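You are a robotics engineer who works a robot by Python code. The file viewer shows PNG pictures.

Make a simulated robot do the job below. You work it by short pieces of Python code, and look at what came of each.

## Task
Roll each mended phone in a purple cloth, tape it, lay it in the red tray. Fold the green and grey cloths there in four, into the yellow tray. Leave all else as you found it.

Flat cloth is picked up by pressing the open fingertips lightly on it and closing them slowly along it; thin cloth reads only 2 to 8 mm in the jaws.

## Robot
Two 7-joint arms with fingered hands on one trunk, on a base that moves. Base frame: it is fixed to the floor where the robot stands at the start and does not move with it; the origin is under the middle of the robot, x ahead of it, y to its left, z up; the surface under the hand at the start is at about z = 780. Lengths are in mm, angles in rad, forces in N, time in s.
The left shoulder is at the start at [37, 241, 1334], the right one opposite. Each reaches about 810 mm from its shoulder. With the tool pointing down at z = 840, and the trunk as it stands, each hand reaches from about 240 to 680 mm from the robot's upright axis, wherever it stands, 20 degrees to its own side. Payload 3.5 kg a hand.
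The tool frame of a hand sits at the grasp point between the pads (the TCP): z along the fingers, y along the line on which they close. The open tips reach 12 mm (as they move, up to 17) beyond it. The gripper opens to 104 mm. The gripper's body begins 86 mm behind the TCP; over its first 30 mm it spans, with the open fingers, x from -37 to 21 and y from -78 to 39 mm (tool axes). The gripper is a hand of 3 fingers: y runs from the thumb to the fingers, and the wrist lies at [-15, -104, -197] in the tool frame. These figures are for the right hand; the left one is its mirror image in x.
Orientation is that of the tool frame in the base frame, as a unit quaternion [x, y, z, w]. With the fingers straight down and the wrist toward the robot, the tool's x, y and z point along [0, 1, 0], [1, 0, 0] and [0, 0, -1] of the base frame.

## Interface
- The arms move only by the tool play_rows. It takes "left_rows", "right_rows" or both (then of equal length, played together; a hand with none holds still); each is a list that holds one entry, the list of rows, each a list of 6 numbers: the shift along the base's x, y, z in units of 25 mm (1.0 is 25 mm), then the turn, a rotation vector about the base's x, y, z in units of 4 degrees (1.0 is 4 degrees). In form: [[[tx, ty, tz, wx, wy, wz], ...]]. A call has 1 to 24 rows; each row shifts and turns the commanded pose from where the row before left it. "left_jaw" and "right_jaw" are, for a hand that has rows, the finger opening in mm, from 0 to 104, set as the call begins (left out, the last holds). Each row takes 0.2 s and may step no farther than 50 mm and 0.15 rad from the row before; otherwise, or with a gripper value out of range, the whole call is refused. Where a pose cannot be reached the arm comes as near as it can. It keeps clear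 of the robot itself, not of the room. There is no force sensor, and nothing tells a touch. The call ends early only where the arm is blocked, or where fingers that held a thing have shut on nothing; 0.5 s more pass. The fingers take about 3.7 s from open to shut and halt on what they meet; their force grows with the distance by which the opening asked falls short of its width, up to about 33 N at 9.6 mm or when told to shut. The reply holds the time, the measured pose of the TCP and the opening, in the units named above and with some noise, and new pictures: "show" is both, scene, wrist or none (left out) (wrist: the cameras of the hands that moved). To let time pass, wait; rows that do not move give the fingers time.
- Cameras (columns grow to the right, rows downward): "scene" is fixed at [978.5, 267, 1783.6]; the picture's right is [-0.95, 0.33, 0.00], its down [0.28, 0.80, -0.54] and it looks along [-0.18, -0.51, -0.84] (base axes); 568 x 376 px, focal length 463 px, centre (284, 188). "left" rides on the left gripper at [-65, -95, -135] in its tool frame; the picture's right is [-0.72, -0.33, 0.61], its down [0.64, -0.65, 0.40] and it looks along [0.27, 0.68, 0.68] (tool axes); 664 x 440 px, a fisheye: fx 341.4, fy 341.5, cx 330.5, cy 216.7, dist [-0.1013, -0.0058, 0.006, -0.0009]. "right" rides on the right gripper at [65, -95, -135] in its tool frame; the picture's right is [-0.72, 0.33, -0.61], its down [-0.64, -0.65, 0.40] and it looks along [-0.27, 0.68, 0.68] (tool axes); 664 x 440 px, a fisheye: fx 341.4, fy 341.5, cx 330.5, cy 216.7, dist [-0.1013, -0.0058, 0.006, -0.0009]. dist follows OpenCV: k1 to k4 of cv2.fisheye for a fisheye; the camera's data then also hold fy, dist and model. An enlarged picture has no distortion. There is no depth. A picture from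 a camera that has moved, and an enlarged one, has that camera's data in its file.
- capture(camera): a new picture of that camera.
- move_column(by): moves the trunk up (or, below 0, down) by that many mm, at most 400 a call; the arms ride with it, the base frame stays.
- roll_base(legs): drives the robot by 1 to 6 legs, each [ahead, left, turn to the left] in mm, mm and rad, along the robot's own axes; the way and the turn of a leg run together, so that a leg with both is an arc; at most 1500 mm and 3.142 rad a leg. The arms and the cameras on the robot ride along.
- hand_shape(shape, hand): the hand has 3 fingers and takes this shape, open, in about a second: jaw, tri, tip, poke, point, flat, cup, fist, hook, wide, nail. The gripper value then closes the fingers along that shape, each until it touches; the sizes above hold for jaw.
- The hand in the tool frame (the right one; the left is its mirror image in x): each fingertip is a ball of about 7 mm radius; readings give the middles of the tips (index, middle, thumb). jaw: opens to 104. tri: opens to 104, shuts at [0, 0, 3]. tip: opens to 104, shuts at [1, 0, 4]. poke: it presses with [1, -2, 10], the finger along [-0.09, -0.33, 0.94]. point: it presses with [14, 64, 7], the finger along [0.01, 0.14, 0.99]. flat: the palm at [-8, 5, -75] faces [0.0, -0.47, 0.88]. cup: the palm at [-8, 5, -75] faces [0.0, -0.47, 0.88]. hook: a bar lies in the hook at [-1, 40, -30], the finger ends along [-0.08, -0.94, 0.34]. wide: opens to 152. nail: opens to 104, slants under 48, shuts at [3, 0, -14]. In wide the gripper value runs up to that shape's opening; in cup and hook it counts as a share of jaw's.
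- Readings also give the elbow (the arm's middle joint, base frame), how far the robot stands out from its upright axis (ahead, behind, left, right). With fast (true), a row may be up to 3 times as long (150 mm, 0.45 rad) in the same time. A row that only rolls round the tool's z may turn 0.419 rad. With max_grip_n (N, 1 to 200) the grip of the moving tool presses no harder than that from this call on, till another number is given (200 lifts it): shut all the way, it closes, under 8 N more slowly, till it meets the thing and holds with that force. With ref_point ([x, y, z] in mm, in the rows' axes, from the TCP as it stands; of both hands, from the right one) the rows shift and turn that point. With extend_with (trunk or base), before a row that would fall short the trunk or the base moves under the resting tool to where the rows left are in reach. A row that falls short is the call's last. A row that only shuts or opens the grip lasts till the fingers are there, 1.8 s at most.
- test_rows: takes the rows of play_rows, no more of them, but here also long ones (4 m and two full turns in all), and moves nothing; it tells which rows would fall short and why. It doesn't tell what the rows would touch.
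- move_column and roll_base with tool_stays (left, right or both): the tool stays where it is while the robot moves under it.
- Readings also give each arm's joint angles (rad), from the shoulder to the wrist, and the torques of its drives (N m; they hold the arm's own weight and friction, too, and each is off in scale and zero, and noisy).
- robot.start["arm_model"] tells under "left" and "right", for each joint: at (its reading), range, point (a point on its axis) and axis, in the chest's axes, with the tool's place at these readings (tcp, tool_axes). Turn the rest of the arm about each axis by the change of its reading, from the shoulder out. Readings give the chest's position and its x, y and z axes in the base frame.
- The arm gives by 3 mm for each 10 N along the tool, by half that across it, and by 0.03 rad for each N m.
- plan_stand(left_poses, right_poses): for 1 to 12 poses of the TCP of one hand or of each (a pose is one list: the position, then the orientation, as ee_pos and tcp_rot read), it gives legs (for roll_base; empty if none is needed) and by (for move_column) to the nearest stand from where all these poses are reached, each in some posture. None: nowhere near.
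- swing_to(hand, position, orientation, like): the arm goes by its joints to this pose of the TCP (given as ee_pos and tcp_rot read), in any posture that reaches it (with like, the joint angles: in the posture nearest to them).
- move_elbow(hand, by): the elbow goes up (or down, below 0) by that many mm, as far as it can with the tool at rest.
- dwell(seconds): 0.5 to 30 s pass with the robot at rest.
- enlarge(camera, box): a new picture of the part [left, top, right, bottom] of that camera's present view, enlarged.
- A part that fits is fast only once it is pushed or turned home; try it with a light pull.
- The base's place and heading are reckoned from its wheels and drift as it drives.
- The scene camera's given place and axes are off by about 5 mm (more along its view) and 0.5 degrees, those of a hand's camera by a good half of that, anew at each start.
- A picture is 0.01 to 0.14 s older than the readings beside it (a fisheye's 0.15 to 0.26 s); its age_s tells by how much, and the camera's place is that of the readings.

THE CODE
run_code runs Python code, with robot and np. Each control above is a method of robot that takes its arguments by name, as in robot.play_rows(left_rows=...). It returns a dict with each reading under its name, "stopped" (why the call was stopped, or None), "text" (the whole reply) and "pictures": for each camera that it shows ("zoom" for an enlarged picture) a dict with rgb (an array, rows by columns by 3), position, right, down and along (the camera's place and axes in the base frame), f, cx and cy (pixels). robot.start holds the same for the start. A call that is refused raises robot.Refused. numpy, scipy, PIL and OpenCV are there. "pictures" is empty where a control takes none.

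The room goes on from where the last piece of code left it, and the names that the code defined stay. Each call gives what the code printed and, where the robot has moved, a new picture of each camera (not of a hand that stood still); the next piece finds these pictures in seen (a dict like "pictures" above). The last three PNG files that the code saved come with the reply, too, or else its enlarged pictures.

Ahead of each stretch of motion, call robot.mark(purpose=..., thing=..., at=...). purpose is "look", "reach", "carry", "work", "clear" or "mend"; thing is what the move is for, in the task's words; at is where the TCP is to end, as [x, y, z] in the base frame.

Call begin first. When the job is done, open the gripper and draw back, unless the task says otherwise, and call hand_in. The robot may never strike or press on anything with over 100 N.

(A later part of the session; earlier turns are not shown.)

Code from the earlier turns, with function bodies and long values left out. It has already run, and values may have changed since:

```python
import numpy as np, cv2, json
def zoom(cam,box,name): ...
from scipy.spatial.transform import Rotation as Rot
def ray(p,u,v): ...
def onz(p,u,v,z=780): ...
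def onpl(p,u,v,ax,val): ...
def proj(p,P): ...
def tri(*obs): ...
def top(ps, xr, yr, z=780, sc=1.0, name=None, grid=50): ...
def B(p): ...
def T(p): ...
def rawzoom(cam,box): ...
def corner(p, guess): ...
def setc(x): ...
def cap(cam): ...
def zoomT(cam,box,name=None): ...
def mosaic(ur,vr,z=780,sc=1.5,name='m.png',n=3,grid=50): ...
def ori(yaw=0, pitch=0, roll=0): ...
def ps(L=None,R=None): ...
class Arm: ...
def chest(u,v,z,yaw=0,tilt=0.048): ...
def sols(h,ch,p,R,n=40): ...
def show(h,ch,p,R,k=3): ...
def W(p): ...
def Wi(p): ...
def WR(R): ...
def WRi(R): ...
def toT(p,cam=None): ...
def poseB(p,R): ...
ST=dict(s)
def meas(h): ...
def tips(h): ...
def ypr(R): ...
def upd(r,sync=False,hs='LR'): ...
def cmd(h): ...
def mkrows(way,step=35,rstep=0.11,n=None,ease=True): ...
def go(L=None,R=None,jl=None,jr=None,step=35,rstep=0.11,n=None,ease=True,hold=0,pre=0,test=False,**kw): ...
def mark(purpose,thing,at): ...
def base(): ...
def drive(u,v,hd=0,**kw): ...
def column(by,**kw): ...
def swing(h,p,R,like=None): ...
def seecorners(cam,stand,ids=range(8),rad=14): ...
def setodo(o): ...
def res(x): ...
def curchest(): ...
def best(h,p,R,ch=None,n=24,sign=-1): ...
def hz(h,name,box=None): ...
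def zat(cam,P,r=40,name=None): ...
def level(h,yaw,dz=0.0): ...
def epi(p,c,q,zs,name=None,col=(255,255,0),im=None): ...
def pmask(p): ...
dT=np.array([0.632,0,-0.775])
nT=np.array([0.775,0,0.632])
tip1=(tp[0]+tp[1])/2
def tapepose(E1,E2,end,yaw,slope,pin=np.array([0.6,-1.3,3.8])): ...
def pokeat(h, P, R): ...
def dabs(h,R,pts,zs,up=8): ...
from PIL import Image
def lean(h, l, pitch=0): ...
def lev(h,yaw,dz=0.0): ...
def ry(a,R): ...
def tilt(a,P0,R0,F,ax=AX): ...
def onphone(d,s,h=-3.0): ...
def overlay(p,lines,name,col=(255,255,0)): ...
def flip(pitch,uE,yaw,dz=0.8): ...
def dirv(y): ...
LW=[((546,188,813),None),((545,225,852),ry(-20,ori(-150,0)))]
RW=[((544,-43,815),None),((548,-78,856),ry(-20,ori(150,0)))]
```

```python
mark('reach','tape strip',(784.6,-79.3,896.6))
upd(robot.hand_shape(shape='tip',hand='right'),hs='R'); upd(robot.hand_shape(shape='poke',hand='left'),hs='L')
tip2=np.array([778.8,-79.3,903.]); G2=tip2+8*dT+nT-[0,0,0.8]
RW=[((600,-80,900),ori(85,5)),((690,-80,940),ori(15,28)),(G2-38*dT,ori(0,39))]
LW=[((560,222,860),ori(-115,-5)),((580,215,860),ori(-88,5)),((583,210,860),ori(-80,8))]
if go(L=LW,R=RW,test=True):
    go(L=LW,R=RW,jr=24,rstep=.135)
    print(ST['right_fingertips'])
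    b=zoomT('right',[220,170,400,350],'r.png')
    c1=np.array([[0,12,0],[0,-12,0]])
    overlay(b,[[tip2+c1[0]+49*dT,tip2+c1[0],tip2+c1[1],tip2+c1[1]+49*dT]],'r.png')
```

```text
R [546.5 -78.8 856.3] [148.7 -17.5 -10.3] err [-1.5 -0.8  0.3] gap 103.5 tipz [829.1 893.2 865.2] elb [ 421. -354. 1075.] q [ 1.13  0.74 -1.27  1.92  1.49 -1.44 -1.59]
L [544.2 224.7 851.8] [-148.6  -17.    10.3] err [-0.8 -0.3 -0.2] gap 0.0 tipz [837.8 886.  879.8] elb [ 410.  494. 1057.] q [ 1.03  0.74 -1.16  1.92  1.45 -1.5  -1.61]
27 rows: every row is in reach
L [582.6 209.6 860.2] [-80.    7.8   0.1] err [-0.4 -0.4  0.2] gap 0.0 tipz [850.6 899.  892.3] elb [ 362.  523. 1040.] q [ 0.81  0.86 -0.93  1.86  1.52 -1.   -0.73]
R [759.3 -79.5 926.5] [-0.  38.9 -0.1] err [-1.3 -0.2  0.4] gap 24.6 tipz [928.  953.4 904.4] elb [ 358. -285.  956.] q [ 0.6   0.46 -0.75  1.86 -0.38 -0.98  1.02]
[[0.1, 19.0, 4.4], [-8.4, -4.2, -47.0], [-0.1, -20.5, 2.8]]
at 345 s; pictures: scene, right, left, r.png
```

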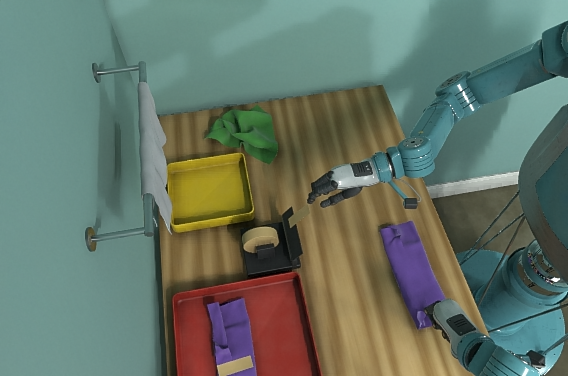

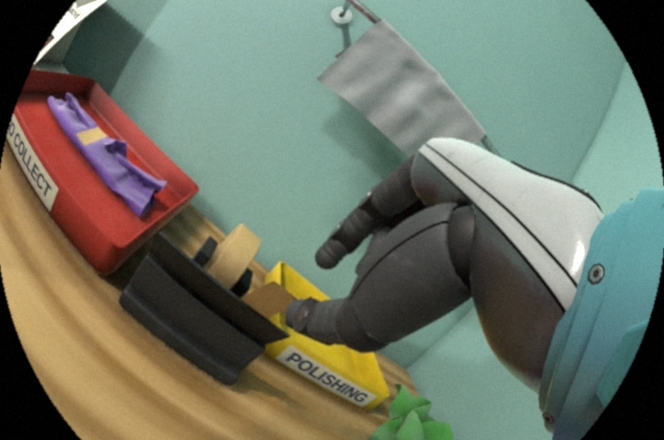

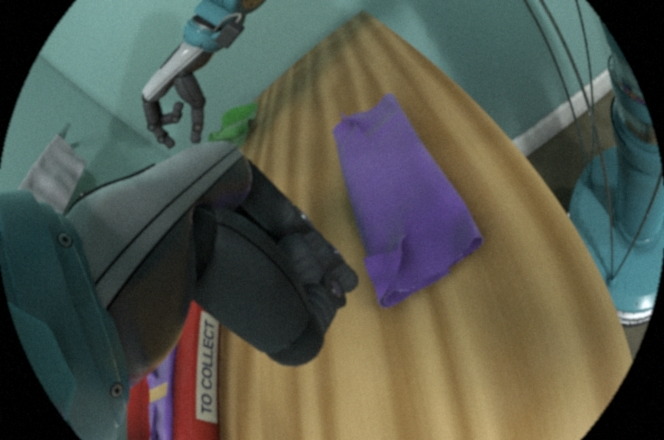

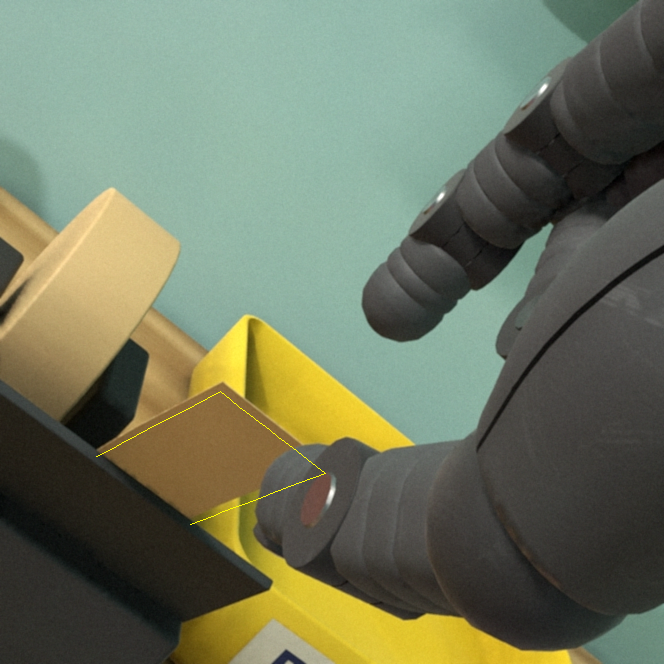

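```python
G=G2+[1.5,0.8,0.3]
go(R=[(G,ori(0,39))],step=12)
go(R=[(None,None)],jr=0,n=1,hold=6,max_grip_n=20)
print(ST['right_fingertips'])
zoomT('right',[220,170,400,350],'a.png')
mark('work','tape strip',(830,-79,948))
go(R=[((803,-78.5,903),ori(0,32)),((826,-78.5,905),ori(0,24)),((843,-78.5,909),ori(0,20)),((846,-78.5,925),None),((830,-78.5,948),None)],step=9)
print(ST['right_fingertips'])
b=zoomT('right',[200,200,400,400],'r.png'); z=zat('scene',(835,-79,925),55,'z.png')
```

```text
R [784.4 -79.2 897.2] [ 0.2 39.  -0. ] err [-1.7 -0.7  0.3] gap 24.6 tipz [898.7 924.1 875.1] elb [ 365. -271.  954.] q [ 0.61  0.4  -0.75  1.69 -0.43 -0.86  1.07]
R [784.7 -79.3 896.5] [ 0.2 38.9 -0.1] err [-1.5 -0.8 -0.4] gap 0.0 tipz [888.  932.2 882.6] elb [ 364. -271.  954.] q [ 0.61  0.4  -0.75  1.69 -0.43 -0.86  1.07]
[[2.0, 2.4, 3.8], [-9.1, -3.5, -57.7], [-0.2, -5.8, 4.2]]
R [828.  -79.2 948.3] [ 0.2 20.1  0.1] err [-2.  -0.7  0.3] gap 0.0 tipz [938.6 995.  935.4] elb [ 445. -256. 1022.] q [ 0.98  0.35 -0.76  1.49  0.17 -1.14  0.74]
[[2.1, 3.5, 4.2], [-9.4, -2.9, -58.3], [-0.2, -5.8, 4.2]]
at 352 s; pictures: scene, right, a.png, r.png, z.png
```

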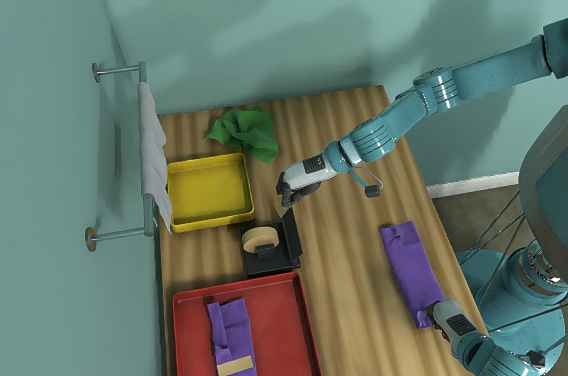

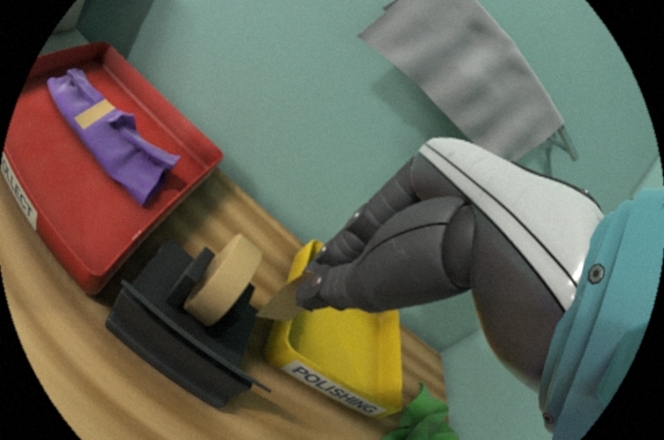

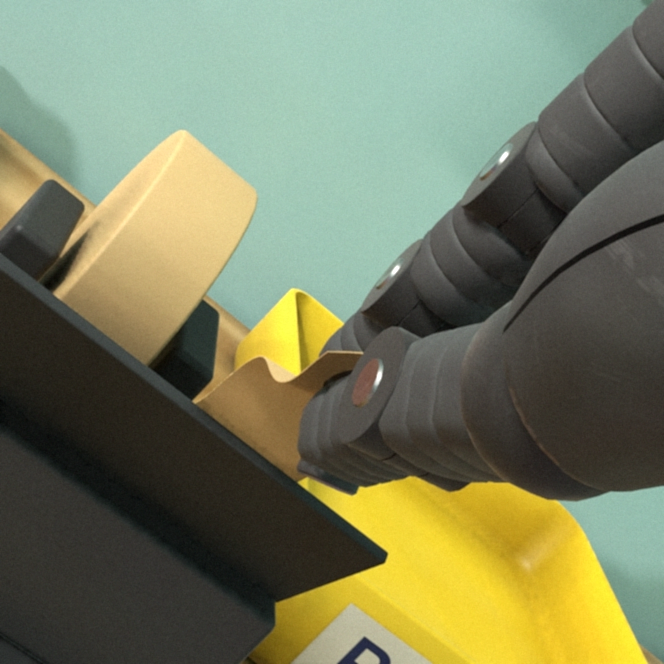

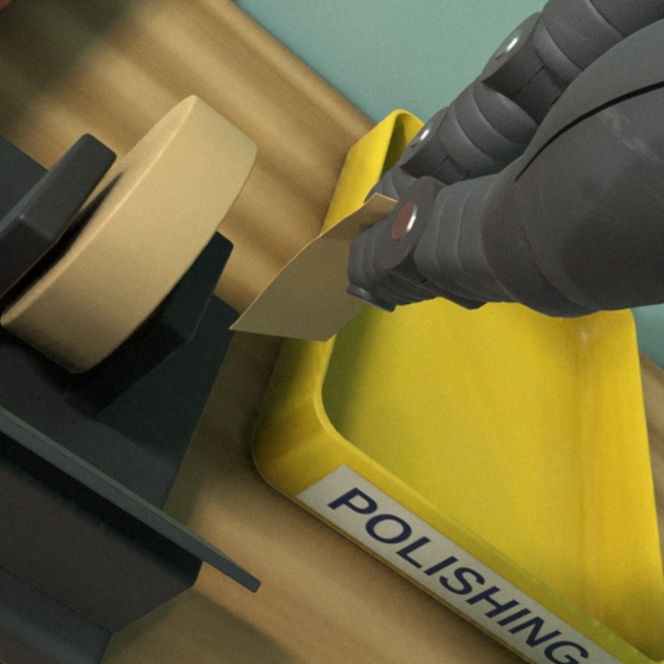

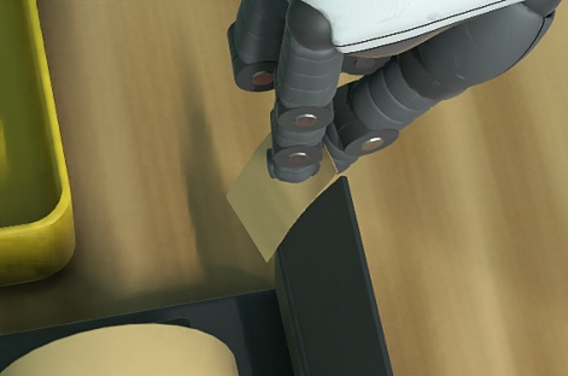

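```python
X1,e1=tri((b,230,329),(z,267,263));X2,e2=tri((b,327,341),(z,225,198)); print(X1,e1,X2,e2,np.linalg.norm(X1-X2))
pm,Rm=meas('R'); E1=Rm.T@(X1-pm);E2=Rm.T@(X2-pm); print(E1,E2)
pin=np.array([1.0,-1.2,4.2]); print(np.linalg.norm((E1+E2)/2-pin))
Pt,Rt=tapepose(E1,E2,(584,66,800),0,48,pin); print(Pt,ypr(Rt))
RW=[((770,-70,950),None),((620,40,900),Rt),(Pt+[0,0,15],Rt),(Pt,Rt),(Pt+[-12,0,-32],Rt)]
print(go(R=RW,test=True))
```

```text
[840.9 -76.6 886.1] [0.6, 0.6] [849.7 -98.2 892.1] [0.6, 0.6] 24.083189157584624
[ 2.4416 -9.1966 62.8673] [-19.1882   1.0518  60.1992]
58.16535311485557
[542.5231  64.0671 846.3569] [-33.7  39.9  31.1]
14 rows: right hand would fall short: row 11 (row 11: the arm would meet the robot's body; short by 7.0 mm and 0.0 rad; another posture of the arm reaches the last pose; with extend_with the robot looks for a place from which the rows are in reach)
False
at 352 s; pictures: scene
```

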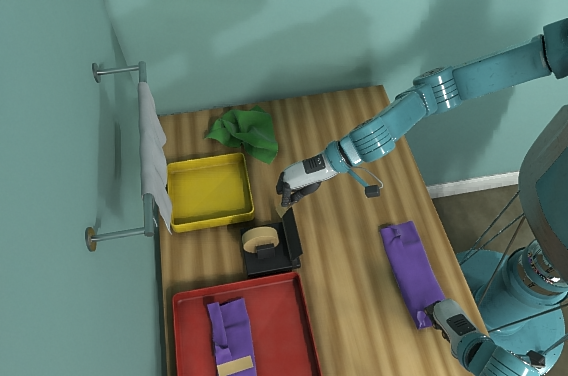

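```python
for sl in (54,58):
    Pt,Rt=tapepose(E1,E2,(586,66,802),0,sl,pin); print(Pt,ypr(Rt),Pt+Rt@[-15,-104,-197])
    RW=[((770,-70,950),None),((640,20,905),Rt),(Pt+[8,0,12],Rt),(Pt,Rt)]
    ok=go(R=RW+[(Pt+[-20,0,-40],Rt),(Pt+[-38,0,-36],Rt),(Pt+[-40,-60,-10],Rt)],test=True)
    if ok: break
```

```text
[549.5959  64.0671 852.4385] [-31.3  34.8  27.1] [340.8783  70.3181 931.4819]
16 rows: right hand would fall short: row 13, 14, 15, 16 (row 13: the arm would meet the robot's body; short by 3.0 mm and 0.0 rad; the last pose is in reach with the trunk moved by 50.0 mm; with extend_with the robot looks for a place from which the rows are in reach)
[553.203   64.0671 854.8551] [-30.   31.4  24.6] [350.5076  70.3181 948.2653]
16 rows: right hand would fall short: row 13, 14, 15, 16 (row 13: the arm would meet the robot's body; short by 13.0 mm and 0.0 rad; the last pose is in reach with the trunk moved by 50.0 mm; with extend_with the robot looks for a place from which the rows are in reach)
at 352 s; pictures: scene
```

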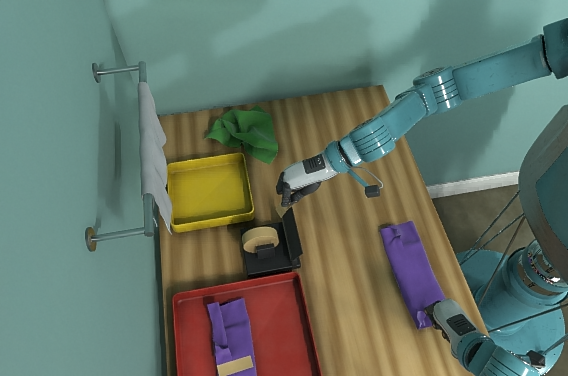

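```python
mark('carry','tape strip',(548,64,850))
column(60)
Pt,Rt=tapepose(E1,E2,(587,66,803),0,50,pin); print(Pt,ypr(Rt))
RW=[((760,-62,985),None),((630,25,910),Rt),(Pt+[8,0,12],Rt),(Pt,Rt)]
LW=[((590,200,905),None),((596,175,870),None),((600,150,845),ori(-80,8)),((600,146,840),ori(-80,8))]
ok=go(R=RW+[(Pt+[-18,0,-38],Rt),(Pt+[-38,0,-34],Rt),(Pt+[-40,-60,-10],Rt)],test=True)
if ok and go(L=LW,R=RW,test=True):
    go(L=LW,R=RW,step=32)
    b=zoomT('right',[200,200,400,400],'r.png'); a=zoomT('left',[280,120,480,320],'l.png'); z=zat('scene',(570,66,810),55,'z.png')
```

```text
L [583.  209.8 919.1] [-80.    8.    0.1] err [0. 0. 0.] gap 0.0 tipz [909.5 957.9 951.2] elb [ 346.  502. 1075.] q [ 0.68  0.75 -0.75  1.78  1.46 -1.13 -0.78]
R [ 828.9  -79.2 1007.4] [ 0.3 20.  -0. ] err [0. 0. 0.] gap 0.0 tipz [ 997.8 1054.2  995. ] elb [ 423. -200. 1058.] q [ 0.85  0.14 -0.45  1.4   0.03 -1.12  0.45]
chest [ 179.   70. 1260.] [0.9862, -0.1393, -0.089] [-354.0, 400.0]
[547.1662  64.0671 850.7762] [-32.9  38.2  29.7]
17 rows: every row is in reach
13 rows: every row is in reach
L [599.3 146.3 840.8] [-80.1   8.    0.2] err [-0.7  0.3  0.8] gap 0.0 tipz [831.2 879.6 872.9] elb [ 364.  440. 1040.] q [ 0.67  0.51 -0.87  1.52  1.32 -1.01 -0.87]
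R [546.1  64.4 852.1] [-33.3  38.2  30. ] err [-1.1  0.3  1.3] gap 0.0 tipz [844.1 879.3 837.9] elb [ 193. -168.  955.] q [ 0.02  0.08 -1.04  1.63 -1.42 -1.2   1.96]
at 357 s; pictures: scene, right, left, r.png, l.png, z.png
```

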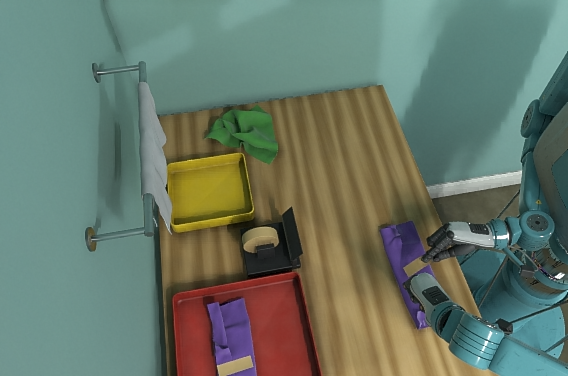

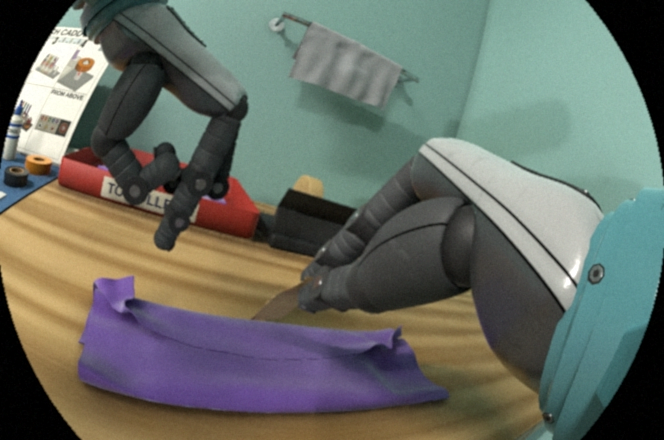

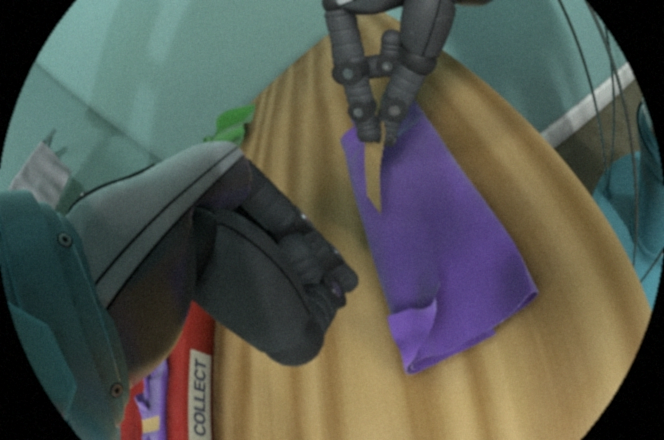

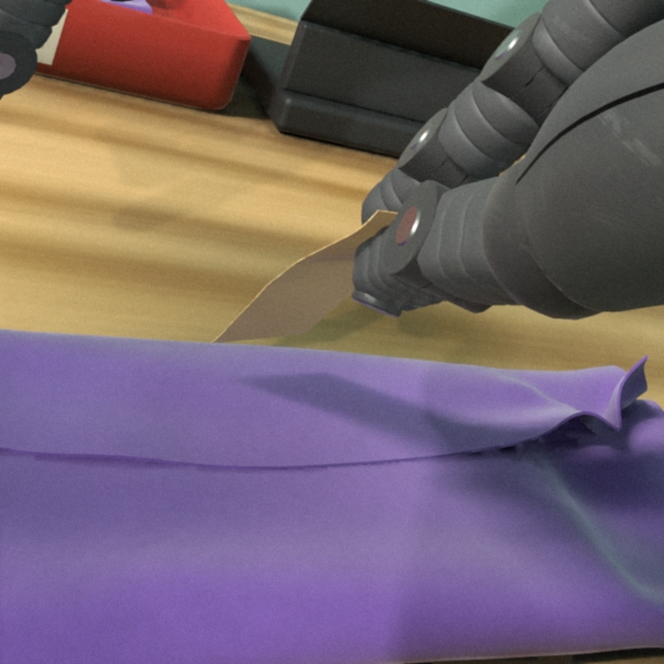

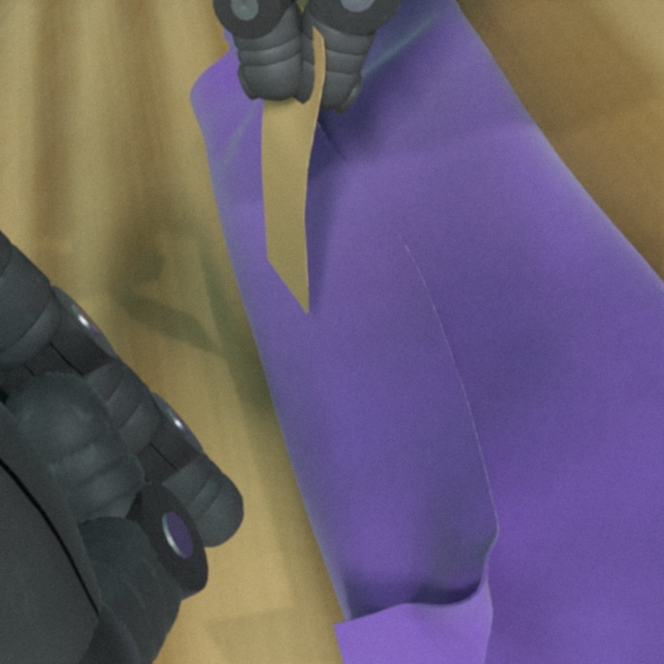

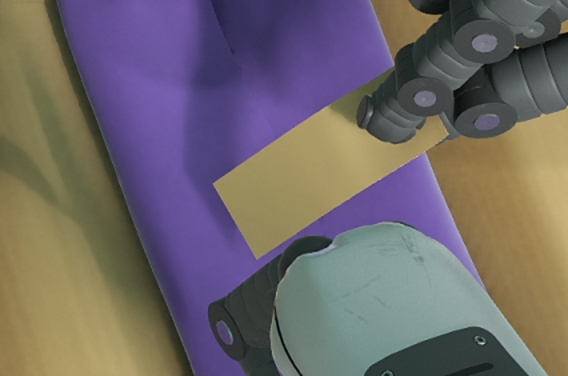

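```python
print(tri((a,307,314),(z,257,260),(b,214,343)),tri((a,268,260),(z,213,184)))
for zz in (790,794,798):
    print(zz,[onz(a,*q,zz).round(1) for q in[(405,240),(465,400),(497,530)]],[onz(b,*q,zz).round(1) for q in[(100,458),(260,467),(400,458)]])
```

```text
(array([582.6,  81.7, 802.6]), [1.0, 0.9, 0.5]) (array([587.8,  59.2, 805.3]), [0.6, 0.6])
790 [array([557.3,  64.4, 790. ]), array([559.8, 115.9, 790. ]), array([564.3, 146.3, 790. ])] [array([558.9, 104.1, 790. ]), array([557.9,  72.2, 790. ]), array([562.5,  37.7, 790. ])]
794 [array([556.3,  68.6, 794. ]), array([558.8, 118.9, 794. ]), array([563.2, 148.7, 794. ])] [array([553.8, 105.4, 794. ]), array([552.8,  74.6, 794. ]), array([557.2,  41.3, 794. ])]
798 [array([555.4,  72.9, 798. ]), array([557.7, 122. , 798. ]), array([562., 151., 798.])] [array([548.6, 106.8, 798. ]), array([547.7,  77. , 798. ]), array([552. ,  44.8, 798. ])]
at 357 s; pictures: none, as the robot has not moved
```

```python
mark('work','tape strip',(530,66,808))
pc,Rc=cmd('R'); pm,Rm=meas('R'); errR=pm-pc
Rz=Rot.from_euler('z',-7,degrees=True).as_matrix(); Rn=Rz@Rc
pinw=pm+Rm@pin; endw=np.array([585.2,70.5,804.]); rel=Rz@(pinw-endw); print(rel)
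def atpin(P): return np.array(P,float)-Rn@pin-errR
Eend=np.array([589,67,791.5])
RW=[(atpin(Eend+rel+[0,0,4]),Rn),(atpin(Eend+[-47,rel[1],31]),Rn),(atpin(Eend+[-54,rel[1],14]),Rn)]
RLp=ori(-80,8)
LW=[(pokeat('L',(596,125,826),RLp),RLp),(pokeat('L',(590,100,818),RLp),RLp),(pokeat('L',(584,80,808),RLp),RLp)]
if go(L=LW,R=RW,test=True):
    go(L=LW,R=RW,step=10)
    b=zoomT('right',[200,200,400,400],'r.png'); a=zoomT('left',[280,170,480,370],'l.png'); z=zat('scene',(565,66,795),55,'z.png')
    top([a],(500,620),(20,120),792,6,'t.png',10)
```

```text
[-36.9071   0.2858  44.8922]
5 rows: every row is in reach
L [584.9  82.4 818.5] [-80.    8.    0.2] err [-0.1  0.2  0.9] gap 0.0 tipz [808.9 857.3 850.6] elb [ 368.  399. 1024.] q [ 0.66  0.37 -0.94  1.47  1.18 -0.94 -0.78]
R [533.2  65.3 808.6] [-40.1  38.1  29.8] err [-0.2 -0.1  1.2] gap 0.0 tipz [800.5 835.9 794.4] elb [ 203. -141.  957.] q [ 0.06 -0.01 -1.1   1.37 -1.46 -1.36  2.15]
at 359 s; pictures: scene, right, left, l.png, z.png, t.png
```

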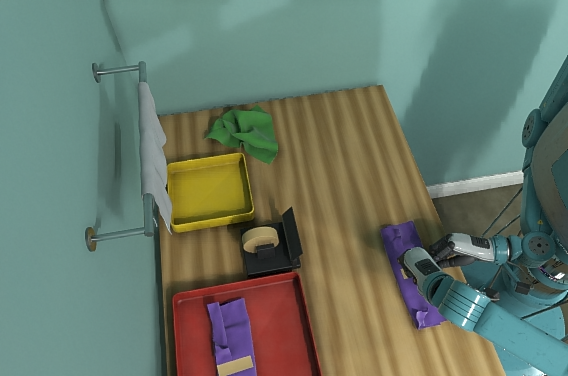

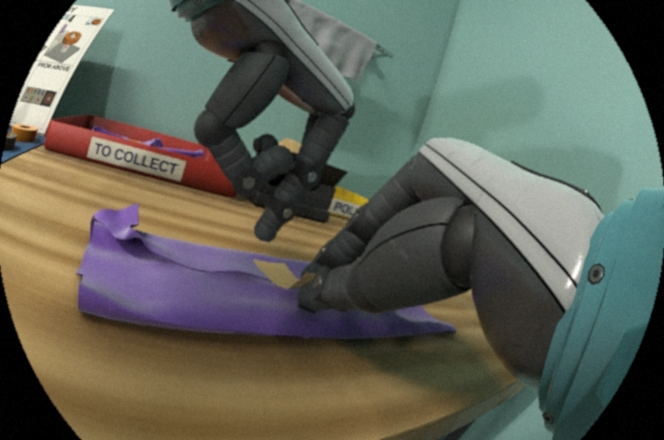

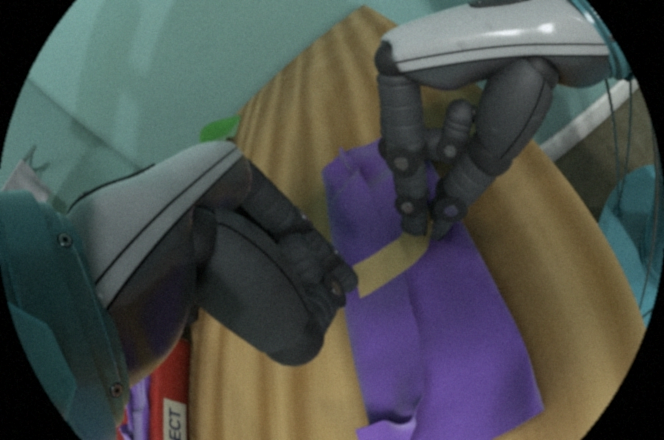

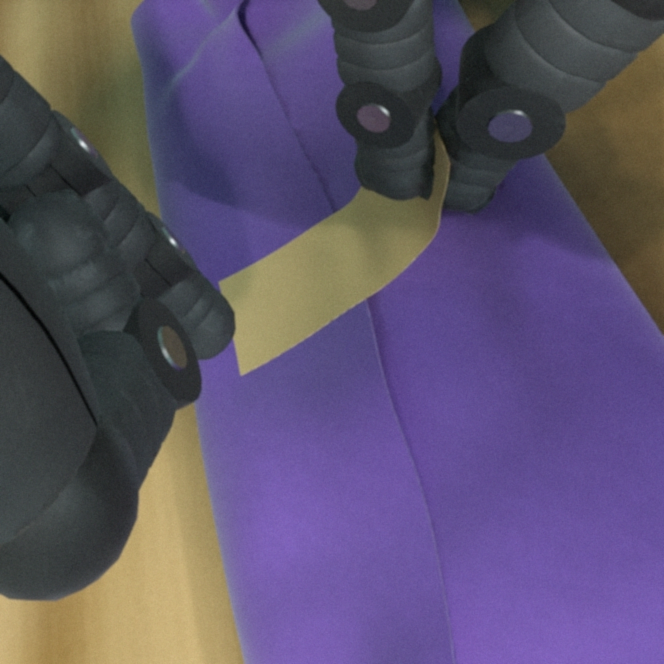

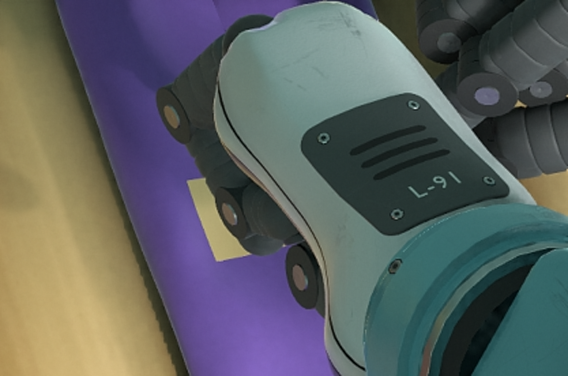

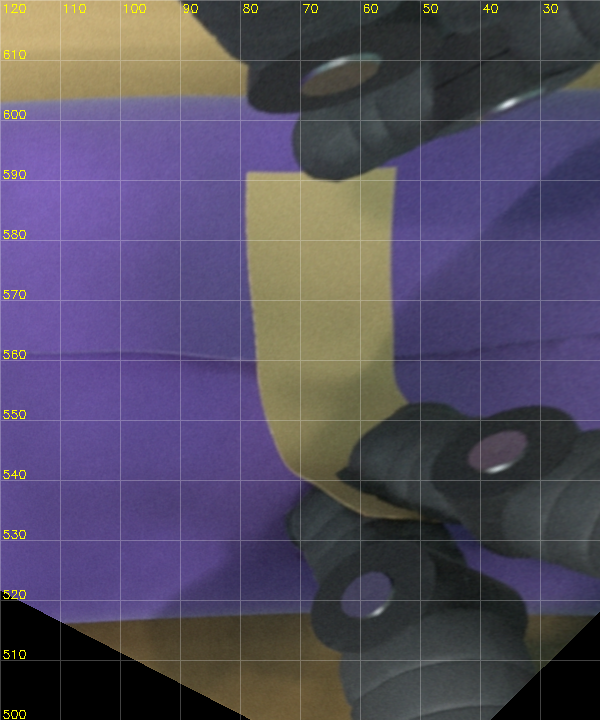

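```python
go(L=[(pokeat('L',(581,68,800),RLp),RLp),(pokeat('L',(581,67,788.6),RLp),RLp)],n=4)
print(tips('L')[0].round(1),ST['left_joint torques'])
pc,Rc=cmd('R')
mark('clear','tape strip',(520,-30,860))
RW=[(pc+[-14,0,3],Rc),(pc+[-24,-12,14],Rc),((530,-70,870),ori(-10,20))]
if go(R=RW,test=True):
    go(R=RW,jr=15,step=16,pre=4)
    a=zoomT('left',[280,170,480,370],'l.png'); b=zoomT('right',[60,100,320,360],'r.png')
    top([a],(500,620),(20,120),792,6,'t.png',10)
```

```text
L [582.1  68.3 800.9] [-80.    8.    0.3] err [ 0.  -0.9  2.7] gap 0.0 tipz [790.8 839.7 832.9] elb [ 367.  386. 1018.] q [ 0.64  0.33 -0.96  1.41  1.16 -0.9  -0.81]
[580.6  67.2 797.8] [7.67, -0.19, 4.02, 2.01, 0.09, 0.07, -0.06]
8 rows: every row is in reach
R [529.4 -70.  871.6] [-9.9 20.  -0.1] err [-0.6 -0.   1.6] gap 15.9 tipz [866.3 907.8 856.7] elb [ 203. -280.  975.] q [ 0.04  0.44 -0.85  2.22 -0.64 -1.38  1.11]
at 364 s; pictures: scene, right, left, l.png, r.png, t.png
```

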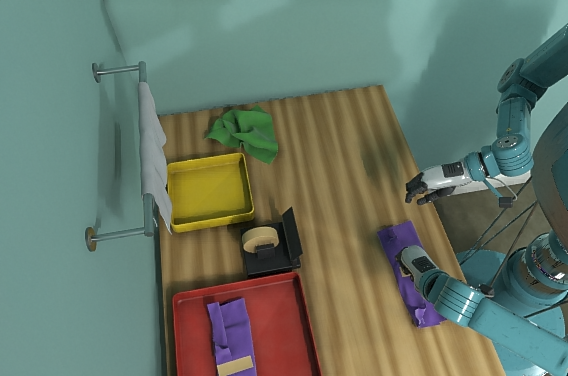

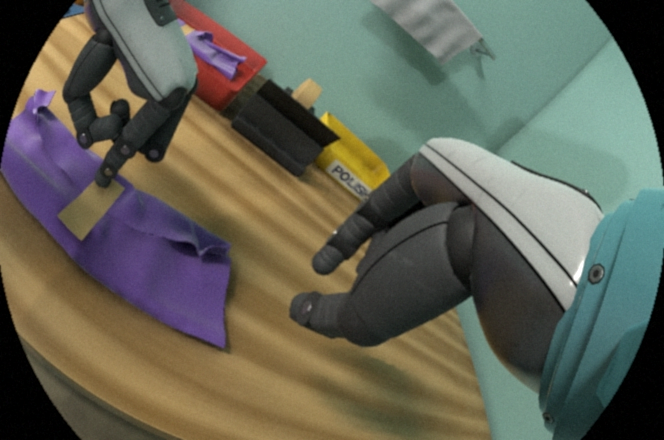

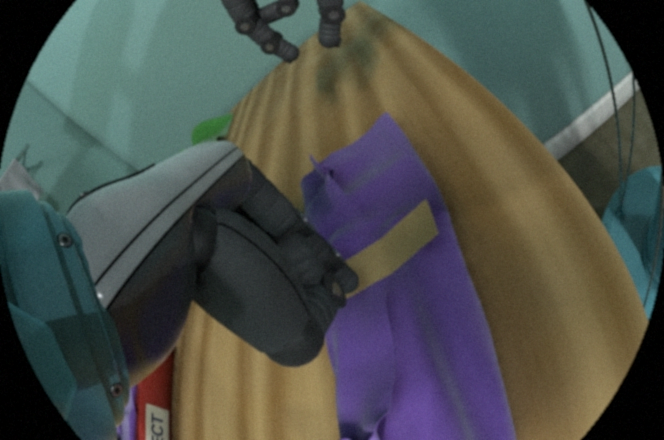

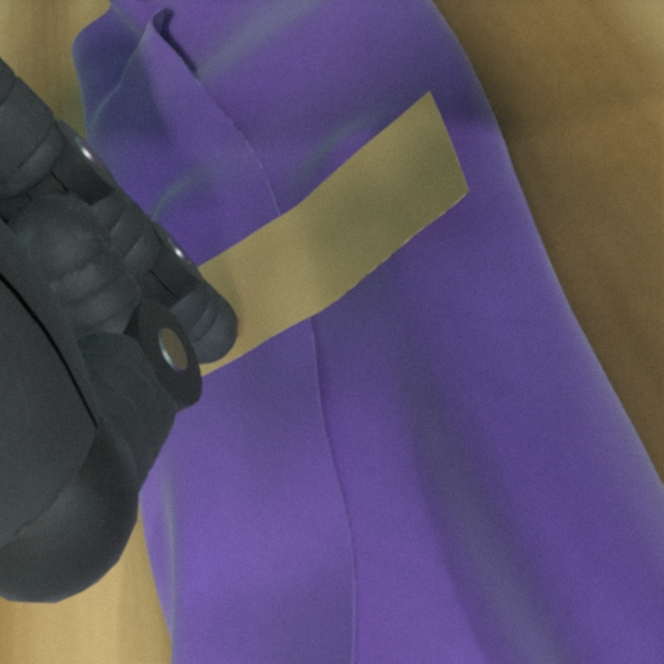

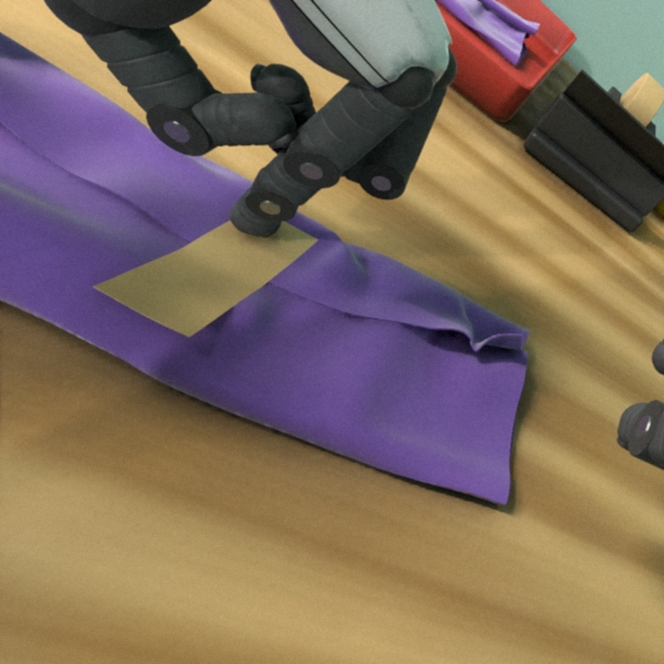

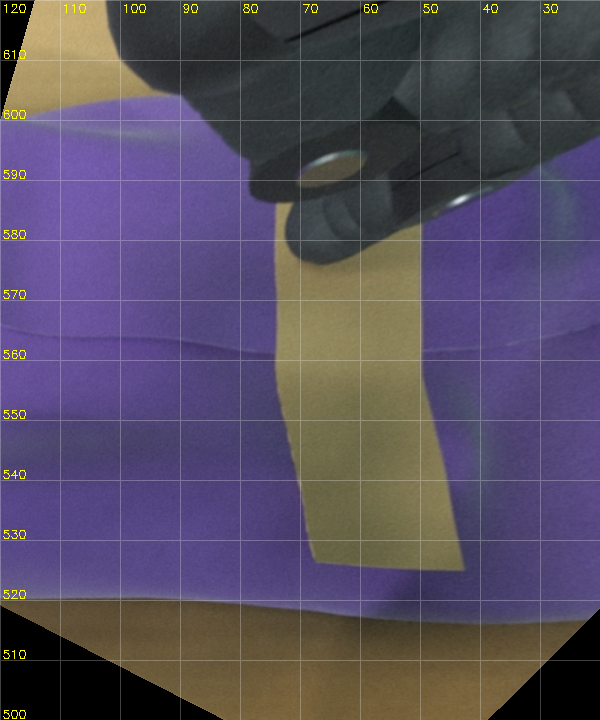

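```python
mark('work','tape strip',(531,65,799))
dabs('L',RLp,[(567,64),(552,64),(541,64),(530,64)],[788.2,788,788,788])
print(ST['left_fingertips'])
a=zoomT('left',[250,170,450,370],'l.png'); b=zoomT('right',[20,110,240,330],'r.png')
```

```text
L [569.3  65.2 800.4] [-80.1   8.1  -0.2] err [-0.2 -0.1  1.9] gap 0.0 tipz [790.6 839.1 832.5] elb [ 361.  389. 1014.] q [ 0.62  0.34 -0.96  1.46  1.13 -0.91 -0.76]
L [554.2  62.6 800.4] [-80.    8.1  -0.1] err [-0.3 -0.   2.6] gap 0.0 tipz [790.9 839.1 832.5] elb [ 352.  394. 1010.] q [ 0.59  0.36 -0.97  1.52  1.09 -0.9  -0.72]
L [543.   64.2 800.1] [-80.    8.1  -0.1] err [-0.1 -0.3  2.6] gap 0.0 tipz [790.6 838.8 832.2] elb [ 345.  400. 1008.] q [ 0.56  0.38 -0.98  1.57  1.07 -0.9  -0.69]
L [532.   64.1 799.9] [-80.1   8.1  -0.1] err [-0.1 -0.4  2.4] gap 0.0 tipz [790.9 838.6 832. ] elb [ 339.  404. 1006.] q [ 0.54  0.39 -0.98  1.61  1.04 -0.89 -0.66]
[[-2.9, 0.3, 2.1], [9.3, -4.8, -46.9], [-6.0, -3.1, -39.9]]
at 369 s; pictures: scene, left, l.png, r.png
```

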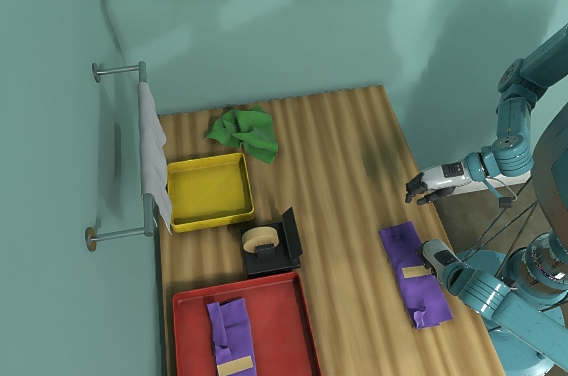

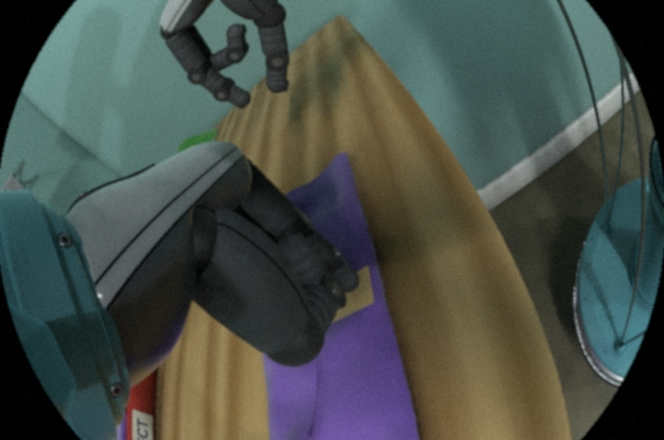

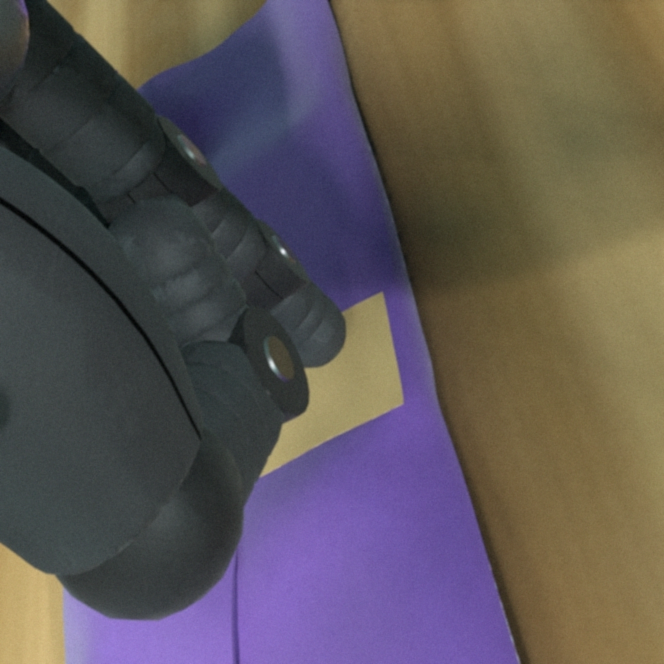

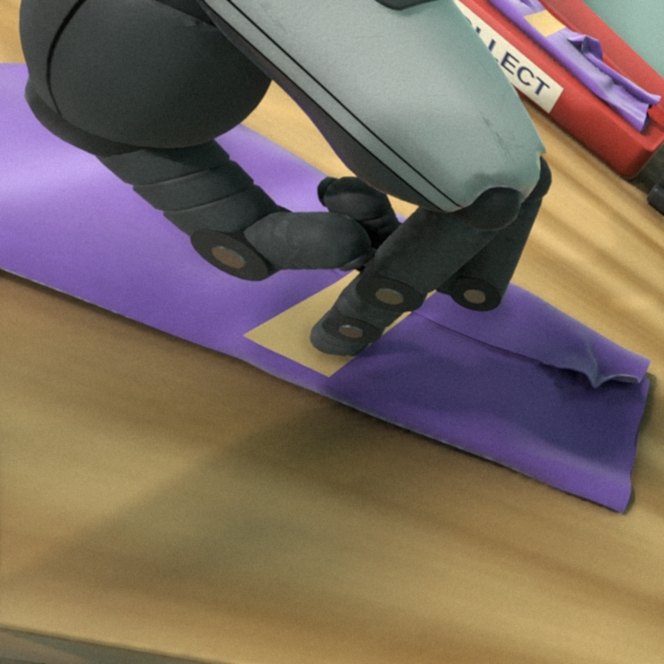

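```python
mark('reach','second taped parcel',(562,66,792))
go(L=[((535,66,818),None),((552,72,850),ori(-50,3))])
upd(robot.hand_shape(shape='jaw',hand='left'),hs='L')
go(L=[((562,68,838),ori(-12,1)),((563,67,815),ori(0,0.6))],jl=104)
print(ST['left_fingertips']); print(tips('L').round(1))
a=zoomT('left',[280,100,600,420]); top([a],(480,650),(-70,200),789,3.3,'l.png',10)
b=zoomT('right',[0,90,280,370]); top([b],(480,650),(-70,200),789,3.3,'r.png',10)
```

```text
L [551.6  72.2 850.9] [-49.9   3.3  -0.1] err [-0.4  0.2  0.9] gap 0.0 tipz [840.5 890.4 883.6] elb [319. 387. 990.] q [ 0.45  0.33 -0.87  1.88  0.44 -1.14  0.09]
L [551.4  72.2 850.6] [-49.9   3.3  -0.1] err [-0.6  0.2  0.6] gap 96.6 tipz [844.3 842.4 837. ] elb [319. 387. 990.] q [ 0.45  0.33 -0.87  1.88  0.44 -1.14  0.09]
L [562.5  67.  815.6] [-0.1  0.6 -0. ] err [-0.5 -0.   0.6] gap 104.1 tipz [806.4 804.5 806.3] elb [279. 293. 966.] q [ 0.3   0.01 -0.86  1.72 -0.33 -1.41  0.86]
[[-6.6, 58.7, 2.8], [10.8, 58.7, 4.7], [-0.2, -58.6, 1.7]]
[[621.2  60.3 813.4]
 [621.2  77.7 811.5]
 [503.9  66.8 813.3]]
at 374 s; pictures: scene, left, l.png, r.png
```

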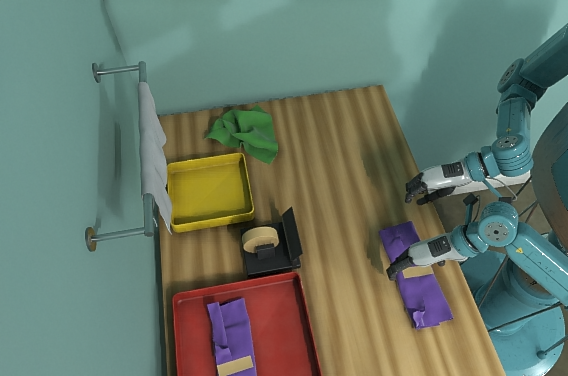

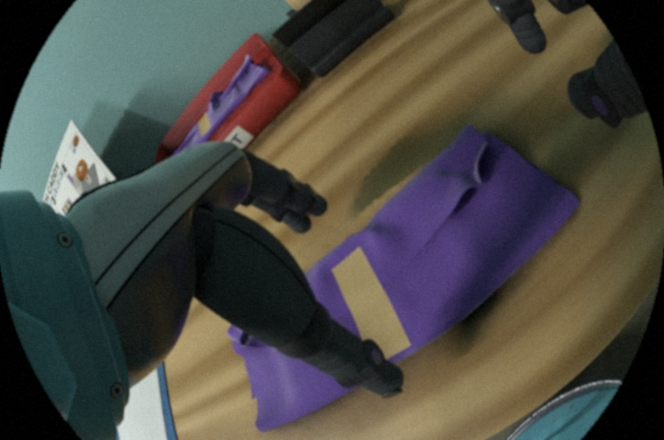

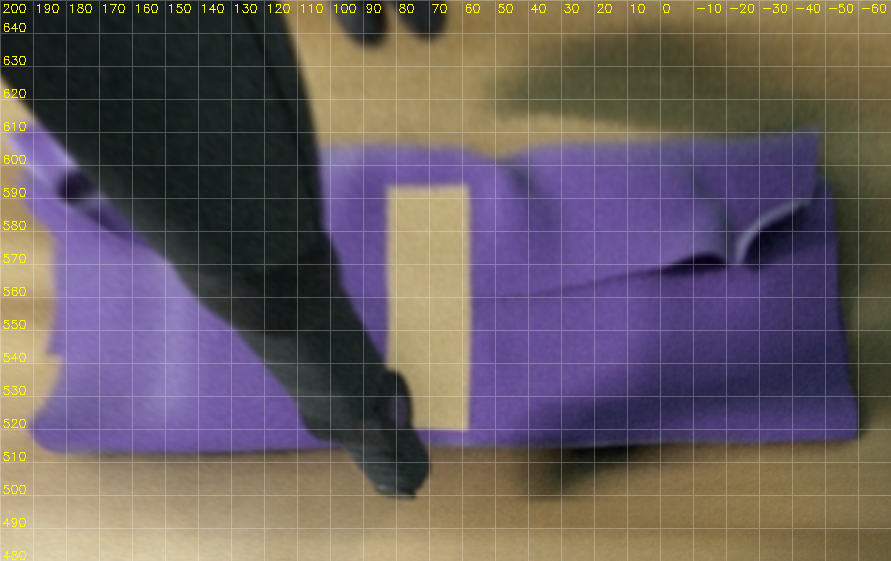

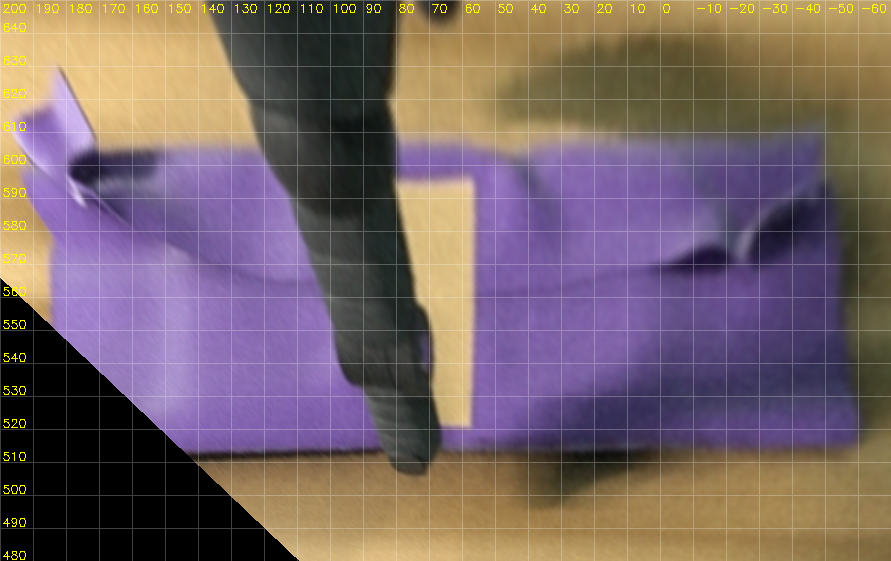

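```python
go(L=[((560,68,803),None),((560,68,791.6),ori(0,0.8))],n=4)
go(L=[((557.5,68,791.6),None)],jl=0,n=5,hold=4,max_grip_n=20)
print(ST['left_fingertips'])
a=hz('L','a.png',[220,120,500,420])
if 58<ST['left_finger_gap']<80:
    mark('carry','second taped parcel',(897,181,798))
    go(L=[((560,68,820),None)],n=5)
    print(ST['left_fingertips'])
    hz('L','l.png',[220,120,500,420]); zoomT('right',[0,90,280,370],'r.png')
```

```text
L [559.6  67.7 792.2] [-0.1  0.6 -0. ] err [-0.4 -0.3  0.6] gap 104.1 tipz [783.  781.1 782.9] elb [275. 298. 965.] q [ 0.29  0.03 -0.88  1.66 -0.34 -1.34  0.91]
L [557.8  68.  792.6] [-0.1  0.6 -0. ] err [0.3 0.  1. ] gap 64.2 tipz [782.  781.4 781.8] elb [274. 299. 964.] q [ 0.28  0.03 -0.88  1.66 -0.34 -1.34  0.91]
[[-5.7, 39.1, 4.0], [11.0, 39.4, 4.6], [0.2, -42.9, 3.4]]
L [560.   67.4 820.4] [-0.1  0.6 -0. ] err [-0.  -0.6  0.4] gap 63.9 tipz [809.8 809.2 809.6] elb [278. 295. 966.] q [ 0.3   0.02 -0.86  1.74 -0.32 -1.43  0.86]
[[-5.7, 39.1, 4.0], [11.0, 39.4, 4.6], [0.2, -42.9, 3.4]]
at 380 s; pictures: scene, left, a.png, l.png, r.png
```

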